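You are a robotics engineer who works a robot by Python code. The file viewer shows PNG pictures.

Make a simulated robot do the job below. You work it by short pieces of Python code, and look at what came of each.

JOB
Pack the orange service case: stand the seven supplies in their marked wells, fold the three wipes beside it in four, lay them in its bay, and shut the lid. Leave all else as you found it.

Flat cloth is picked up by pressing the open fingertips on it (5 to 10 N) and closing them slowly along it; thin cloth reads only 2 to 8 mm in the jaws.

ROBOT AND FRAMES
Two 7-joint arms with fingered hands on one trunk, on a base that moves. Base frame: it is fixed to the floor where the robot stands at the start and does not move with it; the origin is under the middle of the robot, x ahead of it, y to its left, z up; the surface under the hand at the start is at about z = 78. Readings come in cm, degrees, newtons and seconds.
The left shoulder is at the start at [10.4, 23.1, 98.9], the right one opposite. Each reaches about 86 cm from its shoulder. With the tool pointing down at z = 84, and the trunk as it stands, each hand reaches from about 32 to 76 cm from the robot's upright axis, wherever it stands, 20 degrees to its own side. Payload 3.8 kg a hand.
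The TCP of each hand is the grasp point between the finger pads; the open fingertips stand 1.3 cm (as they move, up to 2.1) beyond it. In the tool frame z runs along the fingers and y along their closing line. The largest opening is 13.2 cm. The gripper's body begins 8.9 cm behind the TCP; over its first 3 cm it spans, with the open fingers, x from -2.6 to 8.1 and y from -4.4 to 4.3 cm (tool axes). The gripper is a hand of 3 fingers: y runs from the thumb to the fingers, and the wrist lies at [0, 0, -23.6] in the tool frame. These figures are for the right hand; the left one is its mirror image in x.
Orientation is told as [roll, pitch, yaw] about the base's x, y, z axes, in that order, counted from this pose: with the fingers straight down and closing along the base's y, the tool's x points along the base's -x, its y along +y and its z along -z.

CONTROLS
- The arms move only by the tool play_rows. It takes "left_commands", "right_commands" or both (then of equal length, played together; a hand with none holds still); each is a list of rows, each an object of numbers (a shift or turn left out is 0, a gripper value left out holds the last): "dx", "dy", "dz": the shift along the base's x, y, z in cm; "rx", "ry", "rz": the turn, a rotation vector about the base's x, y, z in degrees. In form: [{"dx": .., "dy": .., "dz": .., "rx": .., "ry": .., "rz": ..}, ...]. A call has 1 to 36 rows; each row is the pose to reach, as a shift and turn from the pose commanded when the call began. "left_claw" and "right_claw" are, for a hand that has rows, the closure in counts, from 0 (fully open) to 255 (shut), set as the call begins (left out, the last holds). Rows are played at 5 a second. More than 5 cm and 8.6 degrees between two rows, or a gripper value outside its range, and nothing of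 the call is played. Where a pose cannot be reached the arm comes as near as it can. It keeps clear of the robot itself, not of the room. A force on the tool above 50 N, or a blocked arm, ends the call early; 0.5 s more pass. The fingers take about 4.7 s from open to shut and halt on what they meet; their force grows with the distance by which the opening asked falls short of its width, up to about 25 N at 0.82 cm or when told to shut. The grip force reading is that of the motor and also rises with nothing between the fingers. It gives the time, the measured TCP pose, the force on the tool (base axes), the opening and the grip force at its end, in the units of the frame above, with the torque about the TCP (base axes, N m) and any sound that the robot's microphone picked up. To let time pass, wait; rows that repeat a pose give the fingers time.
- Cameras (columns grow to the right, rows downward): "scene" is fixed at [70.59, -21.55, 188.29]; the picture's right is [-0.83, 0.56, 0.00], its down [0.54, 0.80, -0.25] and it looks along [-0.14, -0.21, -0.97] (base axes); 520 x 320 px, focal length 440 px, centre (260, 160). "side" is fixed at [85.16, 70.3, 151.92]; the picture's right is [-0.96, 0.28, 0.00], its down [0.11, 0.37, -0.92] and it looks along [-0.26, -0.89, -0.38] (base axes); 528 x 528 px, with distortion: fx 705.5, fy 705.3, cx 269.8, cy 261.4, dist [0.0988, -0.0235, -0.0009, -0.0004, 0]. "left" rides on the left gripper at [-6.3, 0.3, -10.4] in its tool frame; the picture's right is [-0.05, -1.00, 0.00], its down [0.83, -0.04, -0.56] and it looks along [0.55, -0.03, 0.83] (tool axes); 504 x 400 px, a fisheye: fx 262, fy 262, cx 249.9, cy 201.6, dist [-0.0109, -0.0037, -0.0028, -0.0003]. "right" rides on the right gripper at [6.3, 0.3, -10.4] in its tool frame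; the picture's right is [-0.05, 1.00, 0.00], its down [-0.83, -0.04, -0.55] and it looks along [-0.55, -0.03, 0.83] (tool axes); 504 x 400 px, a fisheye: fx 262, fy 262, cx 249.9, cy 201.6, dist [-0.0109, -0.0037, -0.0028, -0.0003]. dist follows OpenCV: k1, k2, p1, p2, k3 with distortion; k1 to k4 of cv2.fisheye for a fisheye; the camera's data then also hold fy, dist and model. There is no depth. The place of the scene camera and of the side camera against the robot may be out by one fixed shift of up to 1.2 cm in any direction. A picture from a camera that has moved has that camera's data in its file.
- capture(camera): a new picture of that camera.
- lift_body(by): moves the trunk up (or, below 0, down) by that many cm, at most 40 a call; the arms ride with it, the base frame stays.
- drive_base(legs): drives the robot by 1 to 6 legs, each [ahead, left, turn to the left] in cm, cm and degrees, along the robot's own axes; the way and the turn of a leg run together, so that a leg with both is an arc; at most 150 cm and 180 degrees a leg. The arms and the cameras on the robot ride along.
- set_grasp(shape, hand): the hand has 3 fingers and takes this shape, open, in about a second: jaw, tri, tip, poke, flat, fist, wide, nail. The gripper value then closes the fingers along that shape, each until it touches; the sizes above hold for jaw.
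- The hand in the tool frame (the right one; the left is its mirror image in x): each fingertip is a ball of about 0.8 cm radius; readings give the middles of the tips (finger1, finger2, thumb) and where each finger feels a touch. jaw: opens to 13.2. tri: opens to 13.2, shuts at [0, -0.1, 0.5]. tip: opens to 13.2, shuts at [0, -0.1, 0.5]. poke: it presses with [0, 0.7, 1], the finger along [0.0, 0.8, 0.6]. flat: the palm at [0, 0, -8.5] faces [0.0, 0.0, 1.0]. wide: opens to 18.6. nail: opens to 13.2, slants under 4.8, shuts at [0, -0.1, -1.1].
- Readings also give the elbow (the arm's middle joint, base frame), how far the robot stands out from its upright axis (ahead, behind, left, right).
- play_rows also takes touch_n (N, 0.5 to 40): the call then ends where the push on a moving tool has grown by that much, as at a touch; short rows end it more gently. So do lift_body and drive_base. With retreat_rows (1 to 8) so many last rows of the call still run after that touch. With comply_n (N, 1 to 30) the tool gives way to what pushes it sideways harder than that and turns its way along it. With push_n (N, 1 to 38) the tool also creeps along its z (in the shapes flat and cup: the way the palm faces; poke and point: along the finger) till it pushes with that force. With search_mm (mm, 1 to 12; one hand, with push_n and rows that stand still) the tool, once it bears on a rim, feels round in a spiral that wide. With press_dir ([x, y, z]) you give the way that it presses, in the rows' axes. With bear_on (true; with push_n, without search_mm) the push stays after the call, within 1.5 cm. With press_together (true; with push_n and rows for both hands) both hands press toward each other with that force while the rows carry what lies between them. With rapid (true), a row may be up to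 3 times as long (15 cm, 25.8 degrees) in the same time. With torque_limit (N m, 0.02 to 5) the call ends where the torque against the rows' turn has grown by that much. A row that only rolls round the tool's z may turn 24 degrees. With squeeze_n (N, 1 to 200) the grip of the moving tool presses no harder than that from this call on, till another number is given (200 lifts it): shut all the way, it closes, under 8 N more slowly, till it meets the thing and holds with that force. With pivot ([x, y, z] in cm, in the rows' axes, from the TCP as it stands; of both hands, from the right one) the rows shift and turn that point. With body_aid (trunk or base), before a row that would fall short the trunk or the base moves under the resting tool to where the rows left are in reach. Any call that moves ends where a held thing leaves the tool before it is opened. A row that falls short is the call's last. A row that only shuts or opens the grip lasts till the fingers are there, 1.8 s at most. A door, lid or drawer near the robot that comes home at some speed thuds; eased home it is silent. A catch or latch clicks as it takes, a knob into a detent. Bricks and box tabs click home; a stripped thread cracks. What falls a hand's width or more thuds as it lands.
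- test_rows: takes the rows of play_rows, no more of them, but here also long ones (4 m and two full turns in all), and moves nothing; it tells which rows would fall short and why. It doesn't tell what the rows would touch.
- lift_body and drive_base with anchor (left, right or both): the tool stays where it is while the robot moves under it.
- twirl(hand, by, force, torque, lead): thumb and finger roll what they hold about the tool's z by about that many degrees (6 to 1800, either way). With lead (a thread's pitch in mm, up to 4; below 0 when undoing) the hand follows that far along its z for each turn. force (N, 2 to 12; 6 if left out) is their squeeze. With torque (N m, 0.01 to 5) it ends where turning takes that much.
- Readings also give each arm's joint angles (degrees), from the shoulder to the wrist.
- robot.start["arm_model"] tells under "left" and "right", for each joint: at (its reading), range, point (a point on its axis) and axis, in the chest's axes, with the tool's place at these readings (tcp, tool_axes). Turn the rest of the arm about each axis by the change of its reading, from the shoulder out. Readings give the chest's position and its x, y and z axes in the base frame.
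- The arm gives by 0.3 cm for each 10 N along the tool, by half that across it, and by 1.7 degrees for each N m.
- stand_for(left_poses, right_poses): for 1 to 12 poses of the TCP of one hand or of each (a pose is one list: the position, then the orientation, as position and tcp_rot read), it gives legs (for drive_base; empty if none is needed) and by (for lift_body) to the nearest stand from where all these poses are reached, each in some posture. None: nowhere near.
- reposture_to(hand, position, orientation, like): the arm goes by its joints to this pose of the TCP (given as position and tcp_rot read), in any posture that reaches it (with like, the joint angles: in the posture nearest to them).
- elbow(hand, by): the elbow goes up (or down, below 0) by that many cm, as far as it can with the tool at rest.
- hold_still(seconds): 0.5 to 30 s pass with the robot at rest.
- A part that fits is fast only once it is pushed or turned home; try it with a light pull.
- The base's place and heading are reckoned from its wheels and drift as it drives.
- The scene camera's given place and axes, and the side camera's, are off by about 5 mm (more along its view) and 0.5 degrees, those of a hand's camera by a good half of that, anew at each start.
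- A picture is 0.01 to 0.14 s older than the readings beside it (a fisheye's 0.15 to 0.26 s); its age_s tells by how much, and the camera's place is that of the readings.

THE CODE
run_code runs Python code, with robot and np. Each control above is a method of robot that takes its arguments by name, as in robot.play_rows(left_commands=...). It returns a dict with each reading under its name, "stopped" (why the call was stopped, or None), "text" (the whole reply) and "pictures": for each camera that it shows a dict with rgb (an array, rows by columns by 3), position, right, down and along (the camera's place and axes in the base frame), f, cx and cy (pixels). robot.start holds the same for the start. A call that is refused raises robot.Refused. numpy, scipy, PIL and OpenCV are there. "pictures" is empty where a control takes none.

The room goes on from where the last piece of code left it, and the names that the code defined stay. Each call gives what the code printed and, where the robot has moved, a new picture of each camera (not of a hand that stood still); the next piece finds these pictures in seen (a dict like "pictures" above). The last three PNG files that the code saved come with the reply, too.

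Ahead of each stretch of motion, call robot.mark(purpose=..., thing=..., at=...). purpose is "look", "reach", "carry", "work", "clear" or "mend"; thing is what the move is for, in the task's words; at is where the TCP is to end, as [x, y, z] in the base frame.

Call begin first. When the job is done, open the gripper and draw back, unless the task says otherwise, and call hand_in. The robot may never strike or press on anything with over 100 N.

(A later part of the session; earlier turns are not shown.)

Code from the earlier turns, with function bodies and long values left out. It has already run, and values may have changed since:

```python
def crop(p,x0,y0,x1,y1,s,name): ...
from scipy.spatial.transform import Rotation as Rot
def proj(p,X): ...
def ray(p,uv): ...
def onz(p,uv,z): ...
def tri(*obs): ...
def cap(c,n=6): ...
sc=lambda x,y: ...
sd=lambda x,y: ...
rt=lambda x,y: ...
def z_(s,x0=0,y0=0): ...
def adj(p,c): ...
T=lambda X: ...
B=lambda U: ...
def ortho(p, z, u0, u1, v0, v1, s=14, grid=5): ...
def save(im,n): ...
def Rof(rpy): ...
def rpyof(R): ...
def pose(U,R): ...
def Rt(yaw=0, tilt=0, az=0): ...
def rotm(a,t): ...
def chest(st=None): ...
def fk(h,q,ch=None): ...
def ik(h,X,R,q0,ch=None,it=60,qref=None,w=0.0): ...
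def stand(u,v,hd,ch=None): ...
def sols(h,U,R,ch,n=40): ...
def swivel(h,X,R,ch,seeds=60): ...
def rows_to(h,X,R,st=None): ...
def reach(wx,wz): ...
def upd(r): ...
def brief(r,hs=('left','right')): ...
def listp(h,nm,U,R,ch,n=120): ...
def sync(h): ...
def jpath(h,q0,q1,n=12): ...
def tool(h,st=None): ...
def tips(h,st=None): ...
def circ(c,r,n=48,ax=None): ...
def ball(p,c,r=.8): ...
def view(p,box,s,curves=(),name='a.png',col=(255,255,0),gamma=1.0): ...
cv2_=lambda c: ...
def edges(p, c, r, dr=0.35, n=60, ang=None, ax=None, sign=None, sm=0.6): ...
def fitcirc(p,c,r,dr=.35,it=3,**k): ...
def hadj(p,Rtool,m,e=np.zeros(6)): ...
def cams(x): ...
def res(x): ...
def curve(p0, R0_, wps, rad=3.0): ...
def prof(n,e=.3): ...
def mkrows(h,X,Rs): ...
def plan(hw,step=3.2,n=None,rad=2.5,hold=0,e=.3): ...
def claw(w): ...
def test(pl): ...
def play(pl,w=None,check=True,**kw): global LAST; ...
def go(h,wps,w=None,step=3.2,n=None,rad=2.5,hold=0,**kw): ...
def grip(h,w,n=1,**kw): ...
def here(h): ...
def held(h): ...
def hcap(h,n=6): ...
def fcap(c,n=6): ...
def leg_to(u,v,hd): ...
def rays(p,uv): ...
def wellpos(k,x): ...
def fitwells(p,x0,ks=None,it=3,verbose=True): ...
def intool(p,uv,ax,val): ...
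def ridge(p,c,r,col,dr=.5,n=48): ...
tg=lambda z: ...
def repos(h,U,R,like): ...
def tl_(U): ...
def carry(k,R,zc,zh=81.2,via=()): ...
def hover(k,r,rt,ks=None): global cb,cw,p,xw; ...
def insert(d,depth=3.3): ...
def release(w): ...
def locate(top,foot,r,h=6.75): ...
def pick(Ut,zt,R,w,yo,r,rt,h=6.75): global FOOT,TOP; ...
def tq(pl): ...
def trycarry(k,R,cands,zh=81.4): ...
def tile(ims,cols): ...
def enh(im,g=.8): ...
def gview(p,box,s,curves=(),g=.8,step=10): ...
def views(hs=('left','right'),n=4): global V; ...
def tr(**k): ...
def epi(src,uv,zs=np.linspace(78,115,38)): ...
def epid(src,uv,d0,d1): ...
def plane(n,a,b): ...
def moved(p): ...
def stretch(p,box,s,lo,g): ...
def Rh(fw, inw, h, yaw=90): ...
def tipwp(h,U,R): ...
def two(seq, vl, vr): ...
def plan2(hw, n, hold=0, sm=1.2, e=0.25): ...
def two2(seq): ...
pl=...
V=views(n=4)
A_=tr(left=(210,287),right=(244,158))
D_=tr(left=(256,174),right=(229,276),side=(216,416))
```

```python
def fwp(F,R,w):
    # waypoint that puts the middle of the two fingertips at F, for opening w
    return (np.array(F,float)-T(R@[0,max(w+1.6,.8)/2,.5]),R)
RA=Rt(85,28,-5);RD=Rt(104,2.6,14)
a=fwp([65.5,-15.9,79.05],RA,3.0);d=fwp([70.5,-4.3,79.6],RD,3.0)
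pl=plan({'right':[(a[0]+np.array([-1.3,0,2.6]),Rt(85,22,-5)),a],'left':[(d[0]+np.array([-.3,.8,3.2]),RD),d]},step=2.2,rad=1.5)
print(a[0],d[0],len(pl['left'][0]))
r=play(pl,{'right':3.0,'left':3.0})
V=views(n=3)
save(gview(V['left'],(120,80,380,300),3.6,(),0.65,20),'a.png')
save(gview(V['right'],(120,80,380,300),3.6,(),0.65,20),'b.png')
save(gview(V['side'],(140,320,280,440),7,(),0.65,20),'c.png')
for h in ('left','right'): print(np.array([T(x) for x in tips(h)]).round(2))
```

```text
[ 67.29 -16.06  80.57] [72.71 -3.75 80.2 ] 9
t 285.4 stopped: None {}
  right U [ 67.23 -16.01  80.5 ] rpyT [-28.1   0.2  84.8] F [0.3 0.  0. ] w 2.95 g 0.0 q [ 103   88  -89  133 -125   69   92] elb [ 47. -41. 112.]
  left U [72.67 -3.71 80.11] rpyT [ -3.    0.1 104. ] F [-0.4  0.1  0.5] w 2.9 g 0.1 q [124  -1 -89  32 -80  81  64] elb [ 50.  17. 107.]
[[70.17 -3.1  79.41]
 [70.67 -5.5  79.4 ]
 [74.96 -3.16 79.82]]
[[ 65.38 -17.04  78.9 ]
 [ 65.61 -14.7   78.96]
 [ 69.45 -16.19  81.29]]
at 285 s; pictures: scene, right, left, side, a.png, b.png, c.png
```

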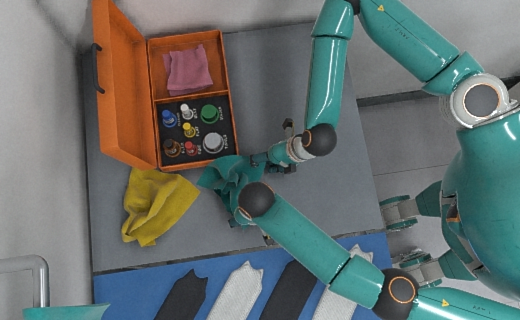

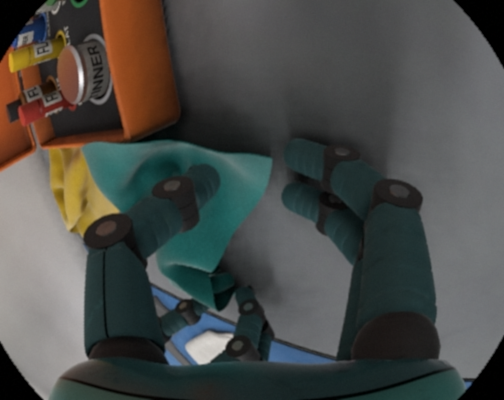

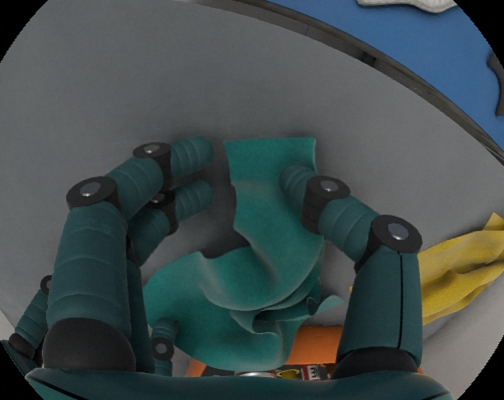

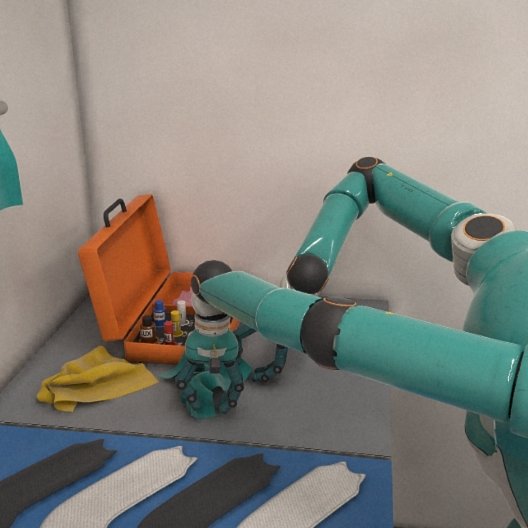

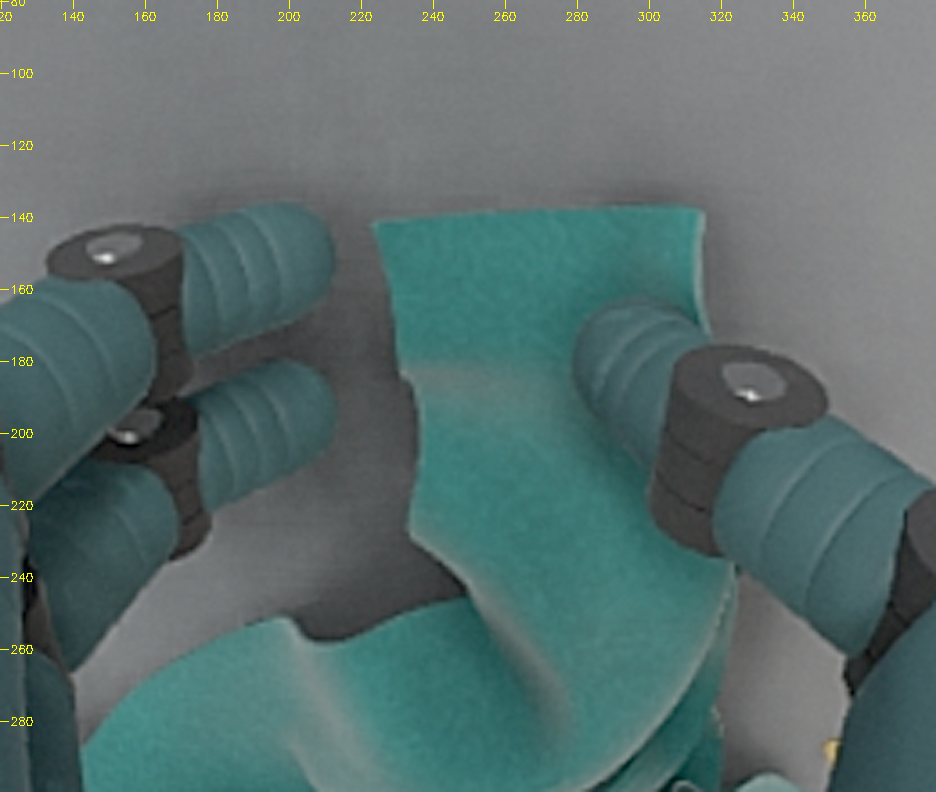

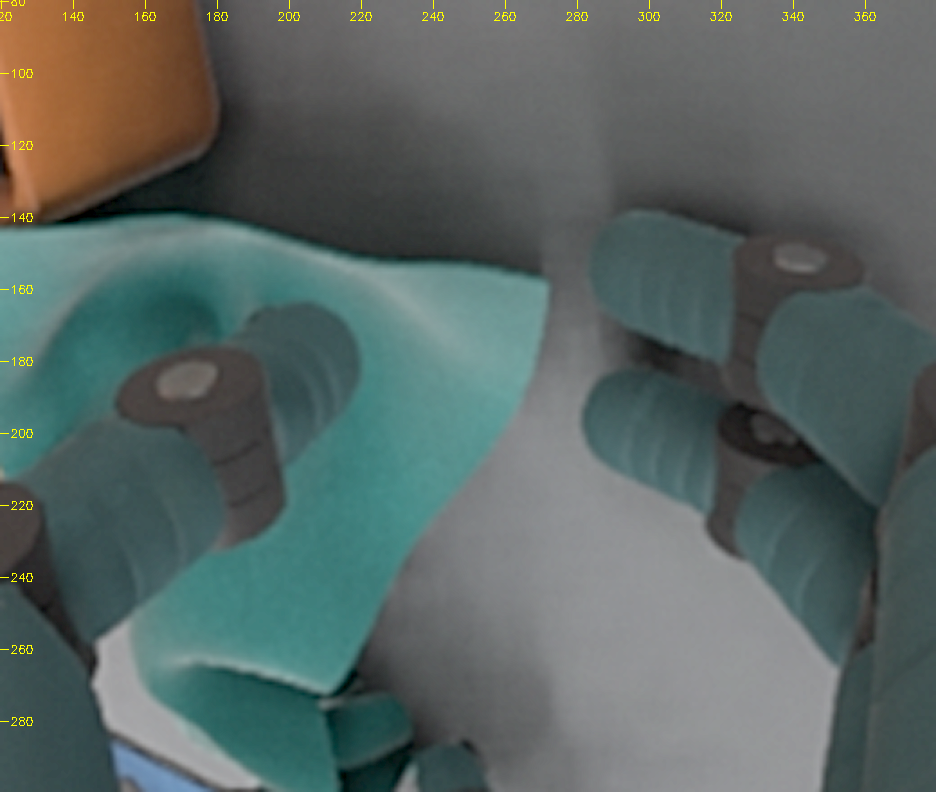

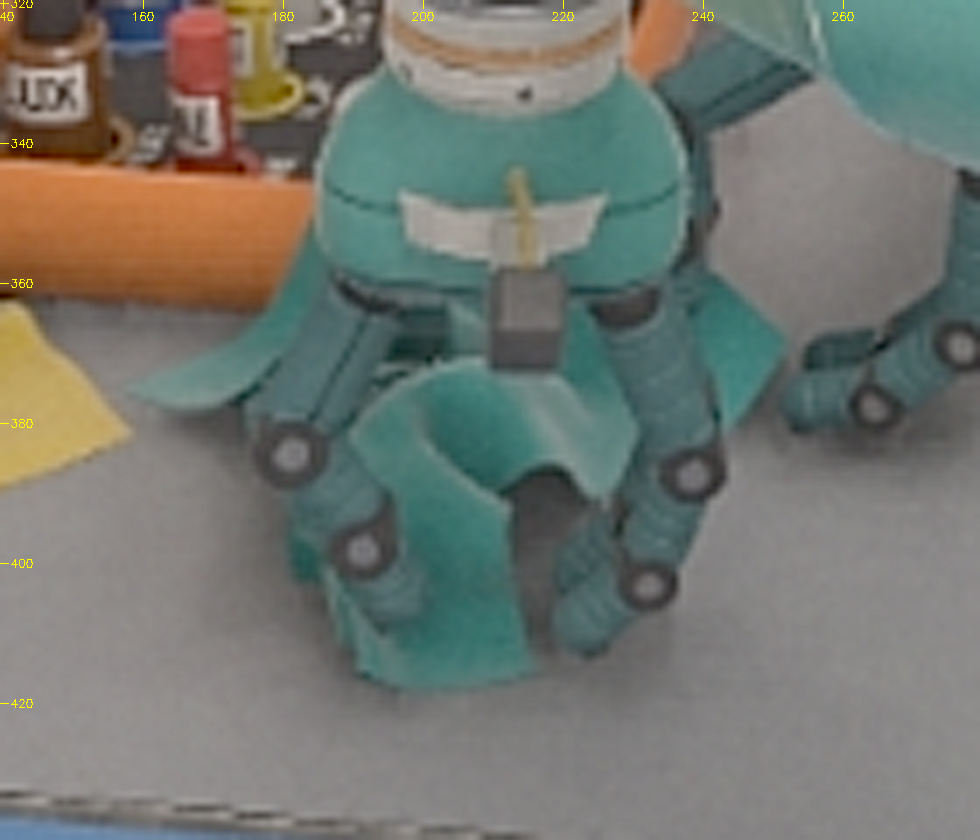

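```python
e=fwp([68.2,-16.15,79.0],RA,-.7)[0];s0=here('right')
ss=np.r_[np.linspace(.16,1,7),1,1]
X=np.array([B(s0+(e-s0)*np.array([min(1,1.5*s),s,s])) for s in ss])
r=play({'right':(X,Rot.from_matrix([RA]*len(X)))},{'right':0},check=False,squeeze_n=10)
p=here('left')+np.array([-.05,.2,0])
r=go('left',[(p+np.array([0,0,-1.3]),RD)],n=4,touch_n=2)
print(np.array([T(x) for x in tips('left')]).round(2))
p=here('left');dd=np.array([np.cos(np.radians(14)),np.sin(np.radians(14)),0])
X=np.array([B(p+dd*1.55*s+np.array([0,0,-.04])) for s in np.r_[np.linspace(0.12,1,7),1,1,1]])
r=play({'left':(X,Rot.from_matrix([RD]*len(X)))},{'left':0},check=False,squeeze_n=10,push_n=2.5)
V=views(n=3)
save(gview(V['left'],(120,80,380,300),3.6,(),0.65,20),'a.png')
save(gview(V['right'],(120,80,380,300),3.6,(),0.65,20),'b.png')
save(gview(V['side'],(140,320,280,440),7,(),0.65,20),'c.png')
for h in ('left','right'): print(np.array([T(x) for x in tips(h)]).round(2))
```

```text
t 287.5 stopped: None {}
  right U [ 68.37 -16.09  79.61] rpyT [-28.1   0.1  84.8] F [ 0.7 -0.3  1.7] w 0.0 g 9.8 q [ 102   87  -89  131 -126   68   92] elb [ 47. -41. 111.]
t 288.9 stopped: stopped in row 4 (left hand): the force on the tool changed by as much as was asked; the commanded pose now lies on the row's line, as far along as the tool got {}
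  left U [72.64 -3.55 79.39] rpyT [ -3.    0.1 104. ] F [-0.3  0.1  1.3] w 2.89 g 0.0 q [123   0 -89  32 -80  80  64] elb [ 50.  17. 107.]
[[70.14 -2.94 78.69]
 [70.74 -5.3  78.63]
 [74.93 -3.   79.1 ]]
t 290.8 stopped: None {}
  left U [73.94 -3.21 79.33] rpyT [ -2.6   0.  103.9] F [-1.6 -0.5  4. ] w 0.0 g 9.2 q [123  -9 -88  12 -79  83  53] elb [ 48.  13. 105.]
[[73.85 -2.   79.  ]
 [73.81 -4.51 78.72]
 [74.31 -3.14 78.93]]
[[ 68.1  -17.18  78.89]
 [ 68.34 -14.87  79.03]
 [ 69.14 -16.18  79.57]]
at 291 s; pictures: scene, right, left, side, a.png, b.png, c.png
```

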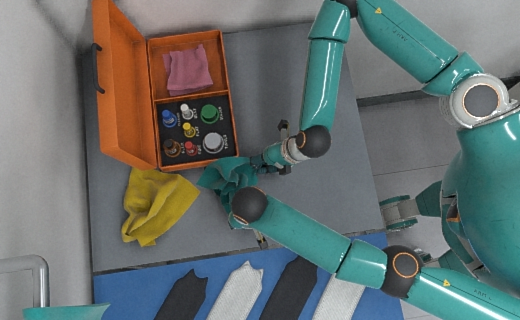

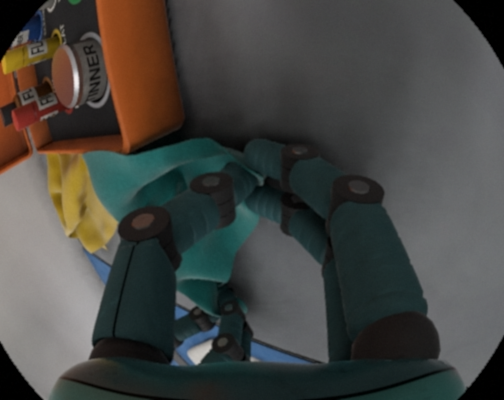

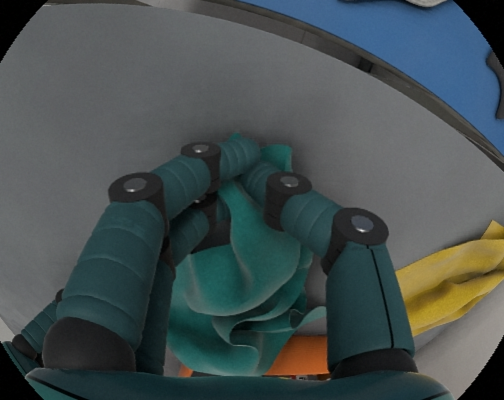

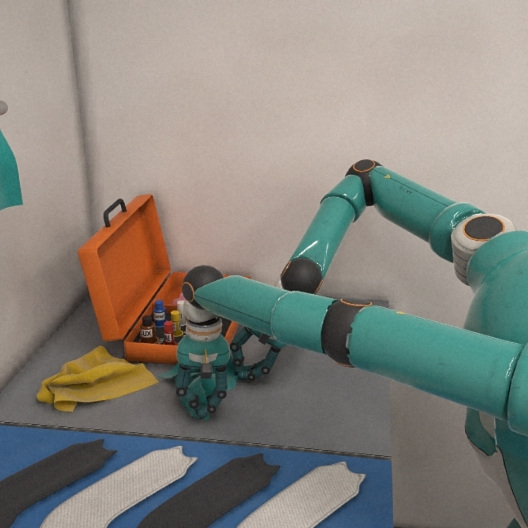

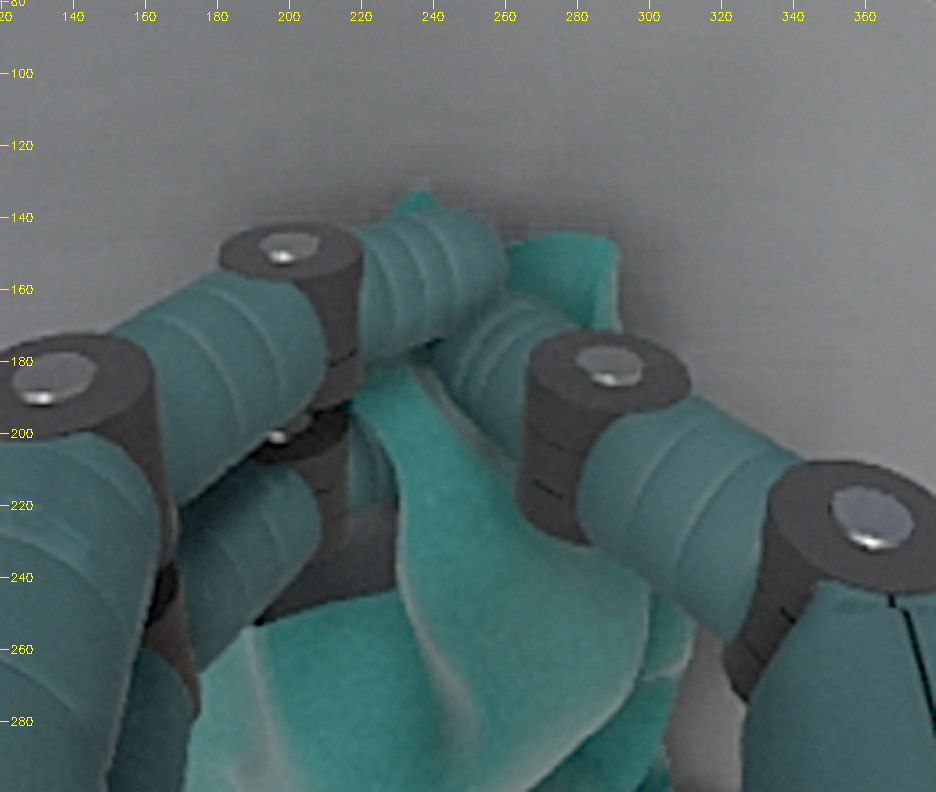

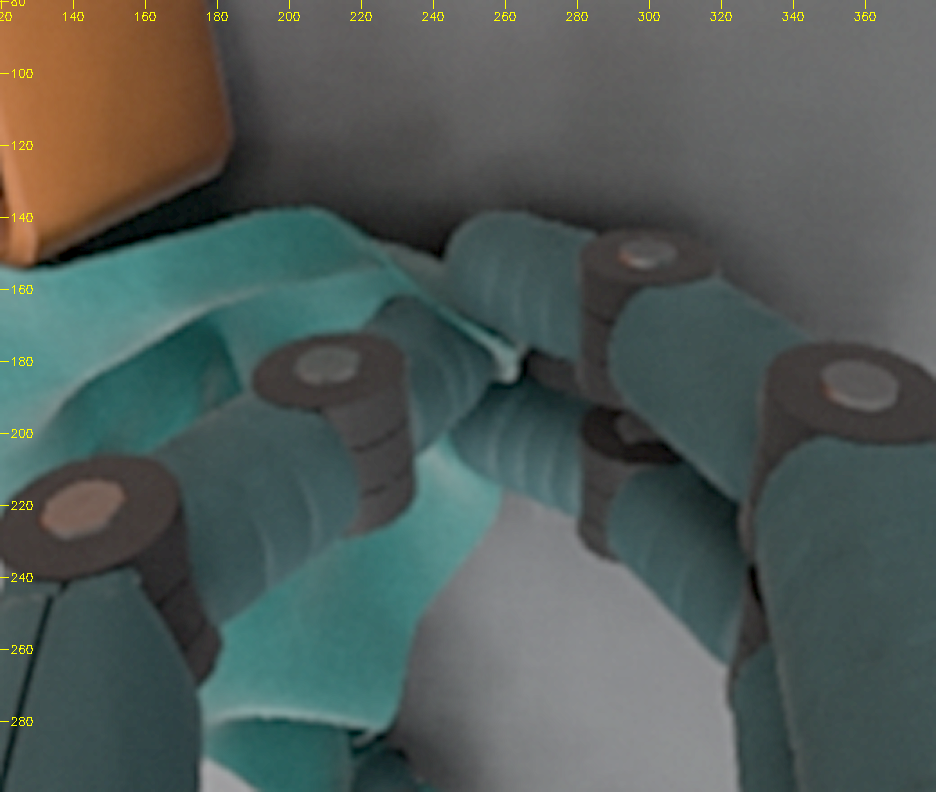

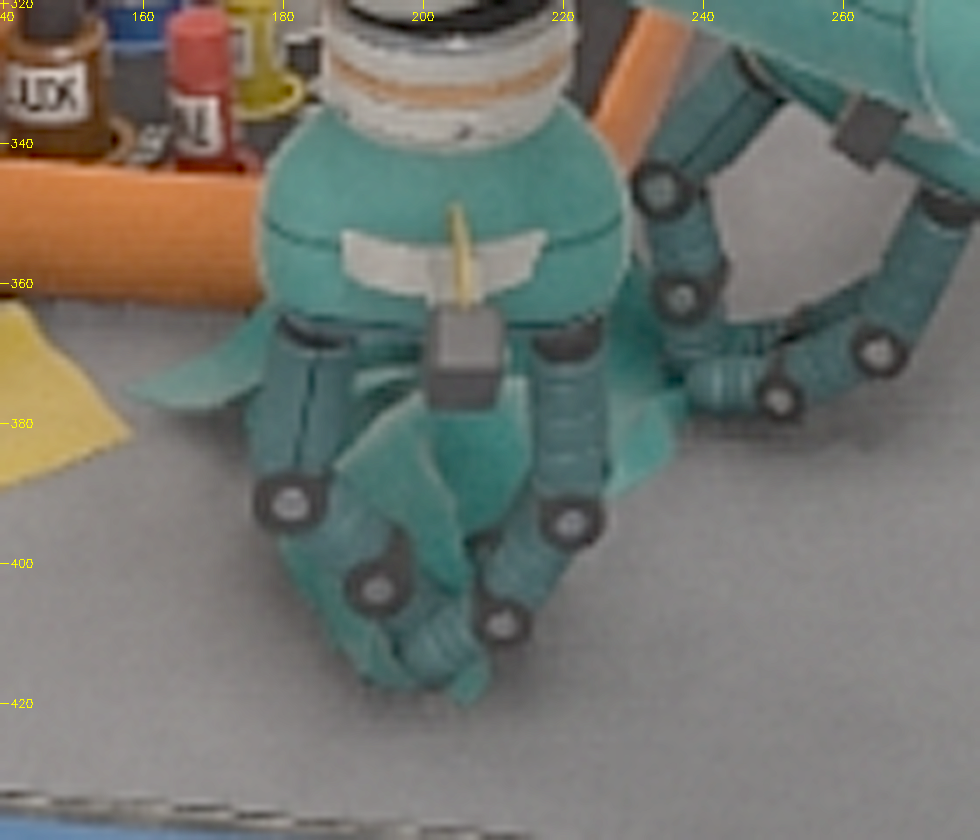

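```python
robot.mark(purpose='work',thing='teal wipe (lift and spread)',at=[float(x) for x in B([67,-19,92])])
hw={'left':[tipwp('left',[73,-2.8,83],Rh(3,2,'left',102)),tipwp('left',[69,-1.8,92],Rh(5,5,'left',95))],
    'right':[tipwp('right',[68.3,-16.5,83.5],Rh(24,3,'right',86)),tipwp('right',[67,-18.8,92],Rh(12,12,'right',88))]}
r=play(plan2(hw,14,hold=1))
V=views(n=3)
save(tile([gview(V['left'],(100,80,400,370),1.8,(),0.65,40),gview(V['right'],(100,80,400,370),1.8,(),0.65,40)],2),'a.png')
save(gview(V['side'],(120,260,320,440),5,(),0.65,20),'c.png')
save(gview(V['scene'],(180,100,320,260),6,(),0.65,20),'b.png')
```

```text
t 294.1 stopped: None {}
  left U [69.09 -1.76 92.38] rpyT [-4.1  5.3 95.3] F [-0.  -0.2  0.1] w 0.0 g 10.1 q [132  19 -82  64 -77  83  70] elb [ 52.  26. 115.]
  right U [ 66.86 -18.82  92.47] rpyT [-11.5 -11.9  89. ] F [ 0.   0.  -0.2] w 0.0 g 10.2 q [112 102 -77 118 -76  71  52] elb [ 41. -44. 116.]
at 294 s; pictures: scene, right, left, side, a.png, c.png, b.png
```

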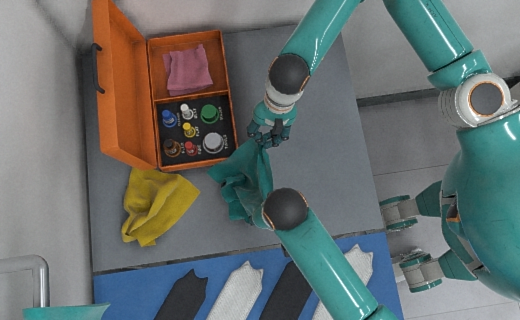

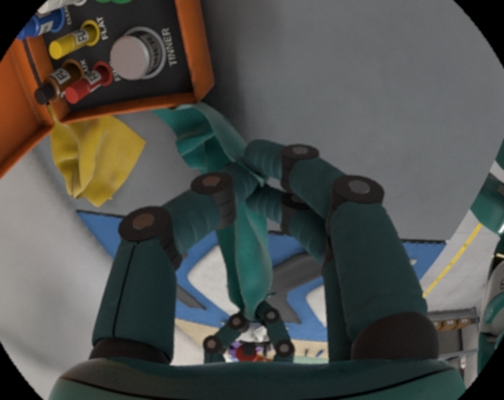

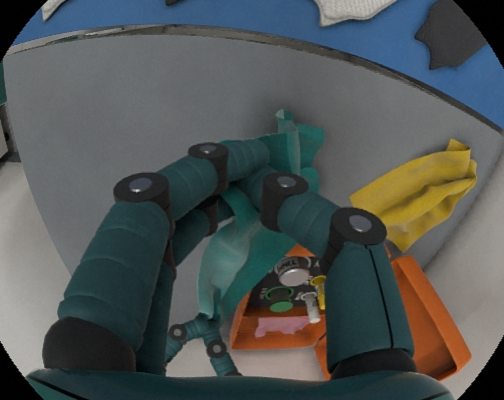

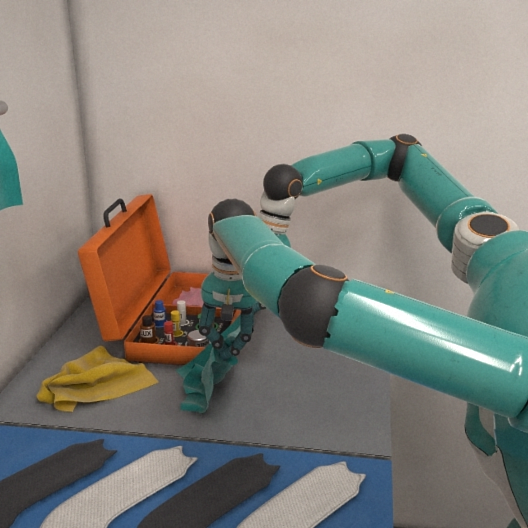

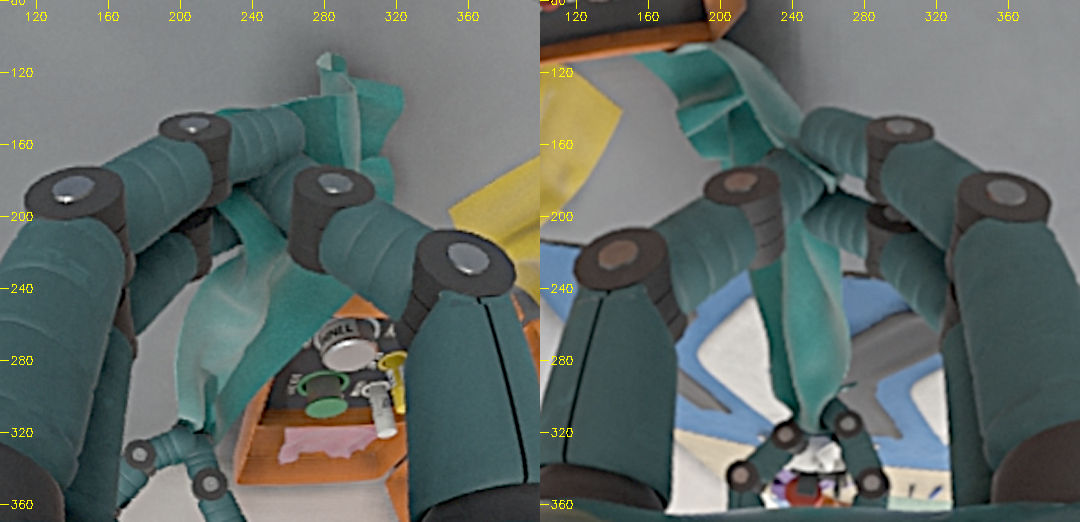

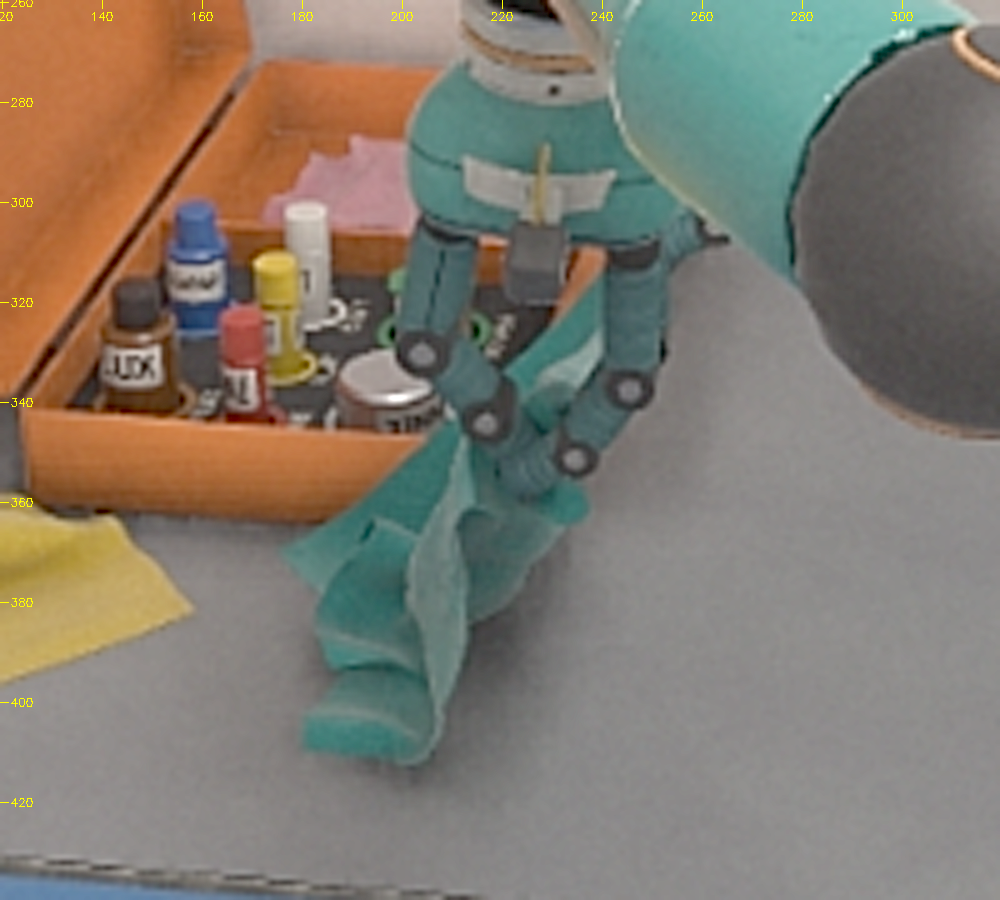

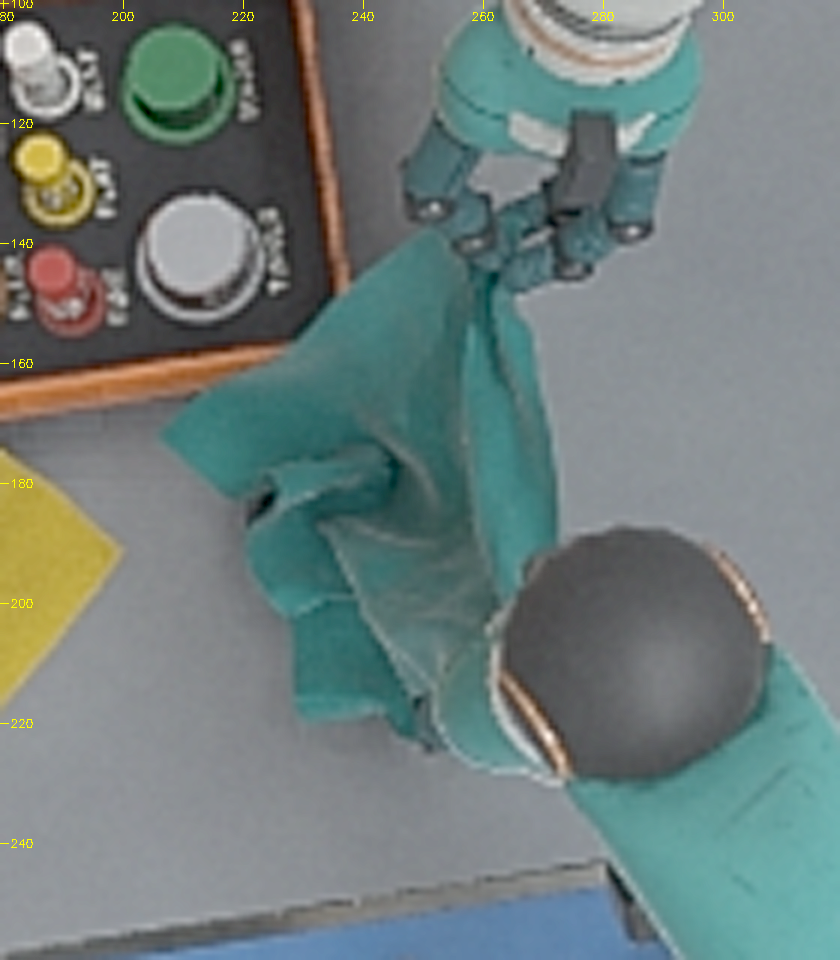

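```python
hw={'left':[tipwp('left',[65.5,-1.3,103],Rh(3,8,'left',92))],
    'right':[tipwp('right',[65.5,-20.9,103],Rh(8,25,'right',90))]}
r=play(plan2(hw,12,hold=2))
V=views(n=3)
save(tile([gview(V['left'],(100,30,400,370),1.8,(),0.65,40),gview(V['right'],(100,30,400,370),1.8,(),0.65,40)],2),'a.png')
save(gview(V['side'],(150,220,350,420),4.5,(),0.65,20),'c.png')
save(gview(V['scene'],(200,100,340,260),6,(),0.65,20),'b.png')
```

```text
t 297.0 stopped: None {}
  left U [ 65.59  -1.34 103.4 ] rpyT [-2.4  7.9 92.3] F [ 0.1 -2.6 -0.1] w 0.0 g 10.1 q [140  24 -75  66 -69  92  69] elb [ 50.  27. 121.]
  right U [ 65.4  -20.94 103.44] rpyT [ -8.1 -24.6  91.5] F [-0.2  2.6 -0.1] w 0.0 g 10.1 q [116 108 -69 106 -54  82  37] elb [ 37. -45. 117.]
at 297 s; pictures: scene, right, left, side, a.png, c.png, b.png
```

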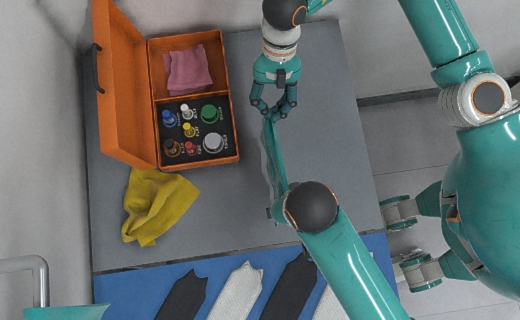

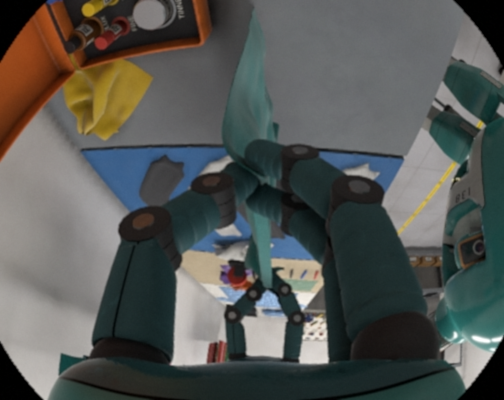

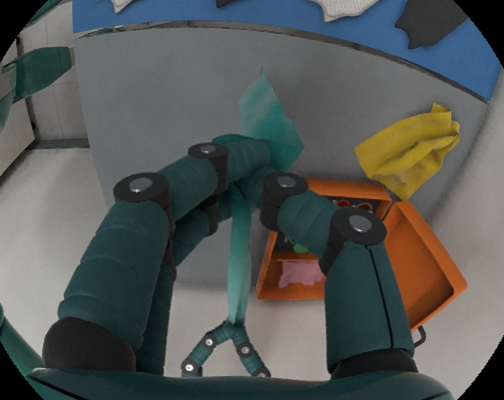

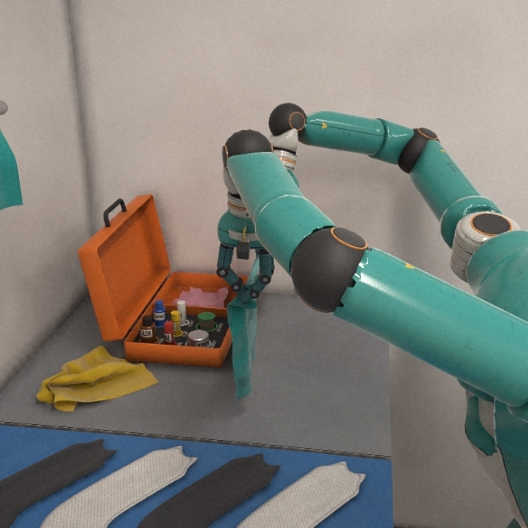

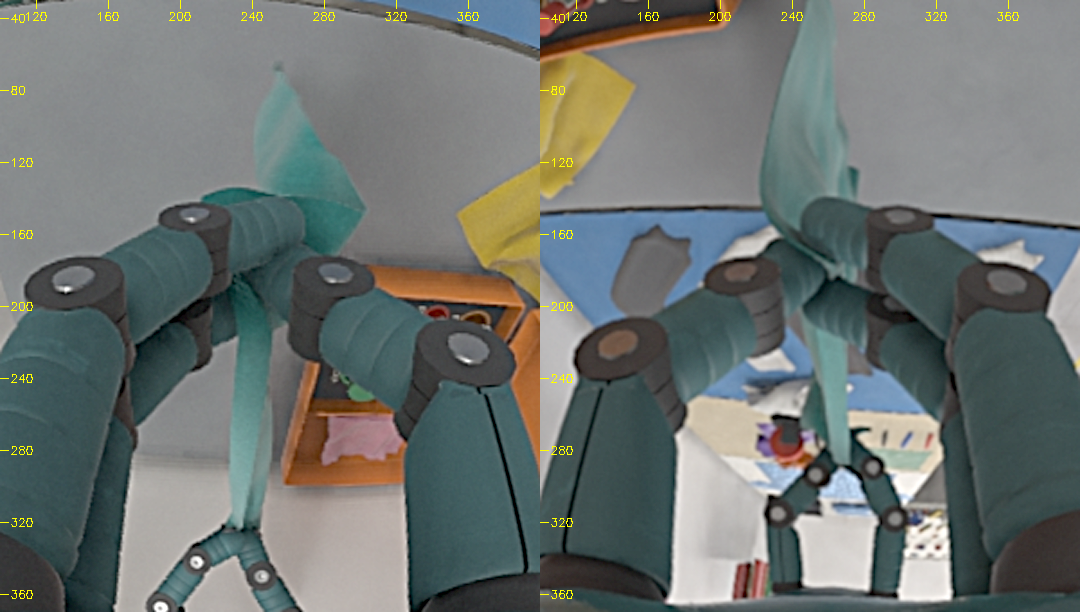

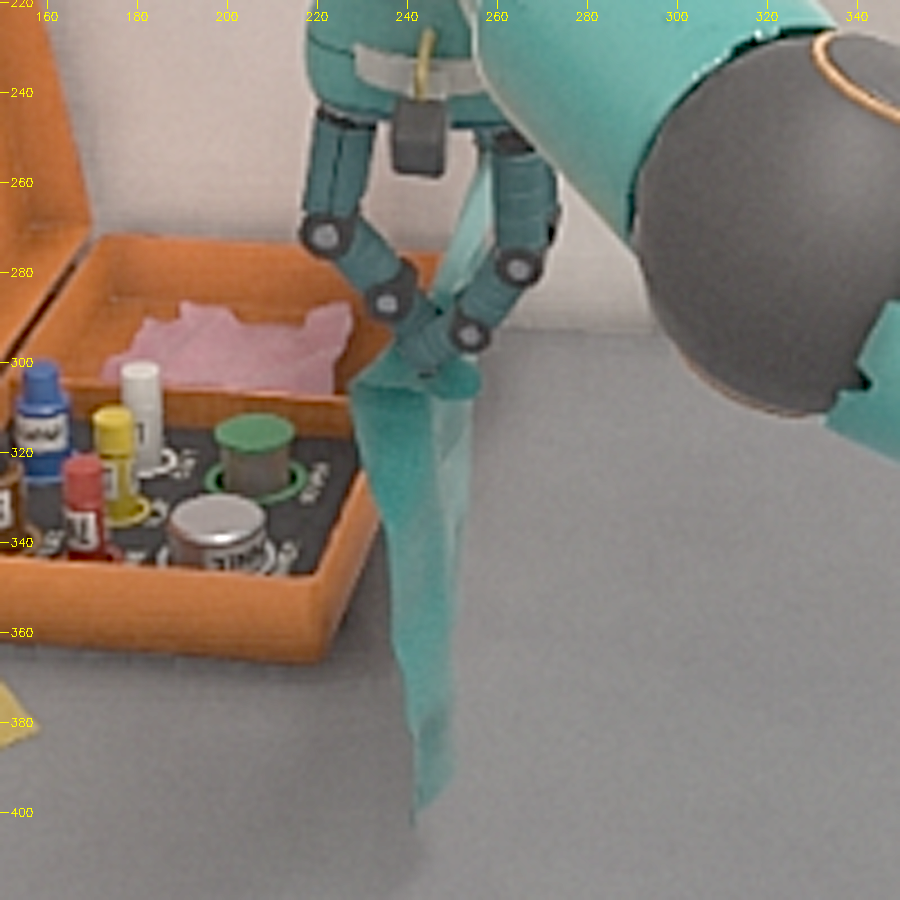

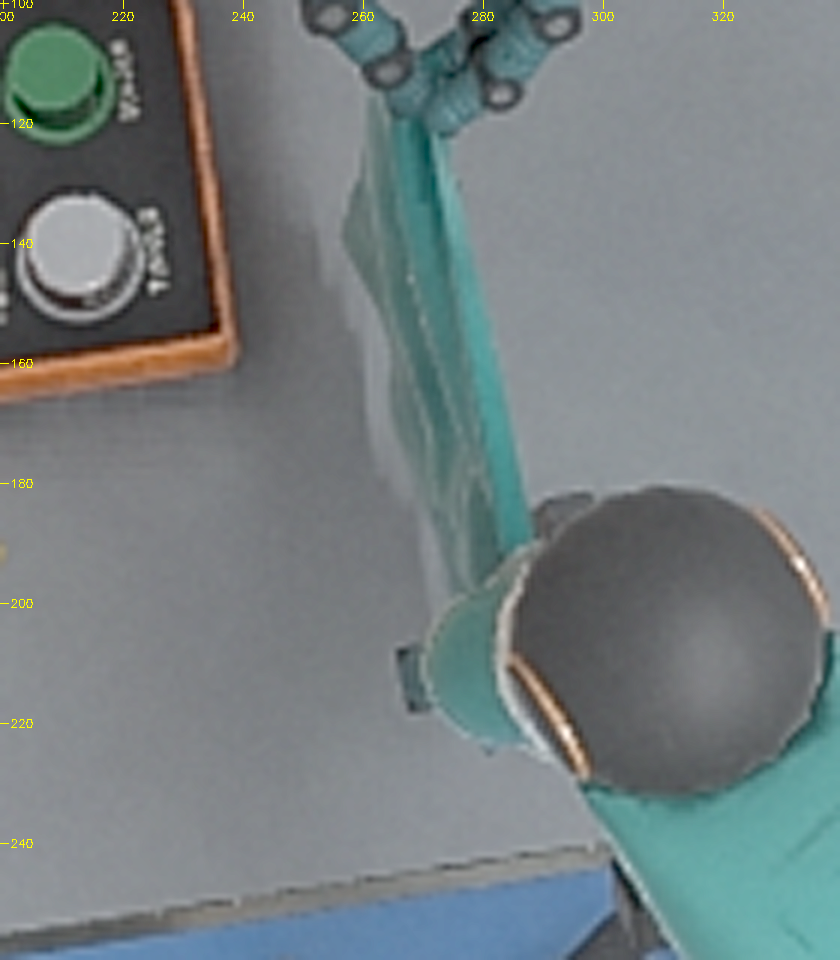

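```python
print('LB',tr(left=(255,67),side=(241,402)))
print('RB',tr(right=(254,8),scene=(257,138)))
print('Lside',tr(left=(302,146),side=(228,306)))
save(gview(V['right'],(200,0,320,200),4.5,(epid('scene',(257,138),95,112),),0.65,20),'a.png')
save(gview(V['left'],(190,50,330,200),6,(),0.65,20),'b.png')
for h in ('left','right'): print(np.array([T(x) for x in tips(h)]).round(2))
```

```text
LB (array([66.78, -0.64, 82.32]), [0.25, 0.25])
RB (array([ 67.92, -22.59,  81.16]), [0.65, 0.65])
Lside (array([ 68.63,  -0.74, 100.54]), [0.09, 0.09])
[[ 65.75  -0.19 102.91]
 [ 65.21  -2.65 102.97]
 [ 65.97  -1.4  103.  ]]
[[ 65.02 -21.67 102.35]
 [ 65.05 -19.6  103.44]
 [ 65.96 -20.75 103.08]]
at 297 s; pictures: a.png, b.png
```

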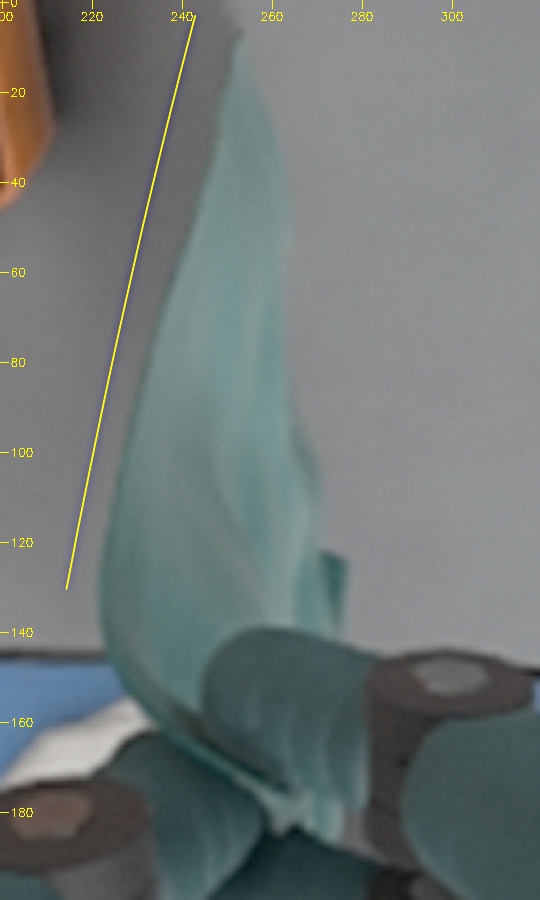

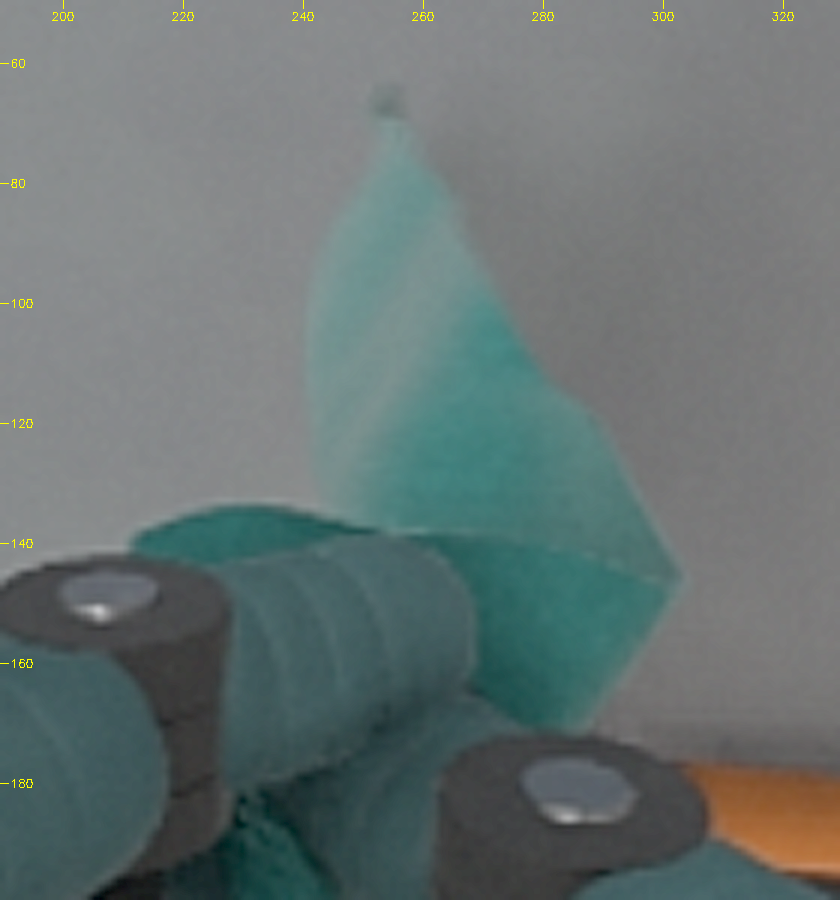

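```python
robot.mark(purpose='work',thing='teal wipe (lay the lower half)',at=[float(x) for x in B([49,-21,89])])
hw=two2([([64.8,-1.7,100.3],(0,6),[64.8,-20.8,101.5],(8,25)),([62.8,-1.7,97.9],(-8,5),[62.8,-20.8,99.1],(5,25)),([49,-1.7,88.2],(-20,3),[48.6,-20.8,89.2],(-5,25))])
r=play(plan2(hw,24,hold=1,sm=1.5))
V=views(n=3)
save(ortho(V['scene'],78,42,75,-30,8,22,5),'a.png')
save(tile([gview(V['left'],(120,20,460,370),1.6,(),0.65,40),gview(V['right'],(40,20,380,370),1.6,(),0.65,40)],2),'b.png')
save(gview(V['side'],(200,280,400,460),4.5,(),0.65,20),'c.png')
```

```text
t 302.7 stopped: None {}
  left U [49.33 -1.7  88.52] rpyT [19.8  2.7 90.8] F [ 0.1 -0.6  0.1] w 0.0 g 10.0 q [125  23 -78  91 -62  85  86] elb [ 53.  29. 112.]
  right U [ 48.69 -20.9   89.61] rpyT [  4.7 -24.7  88.7] F [-0.1  0.6  0.1] w 0.0 g 9.9 q [110 128 -88 138 -55  66  33] elb [ 26. -47. 117.]
at 303 s; pictures: scene, right, left, side, a.png, b.png, c.png
```

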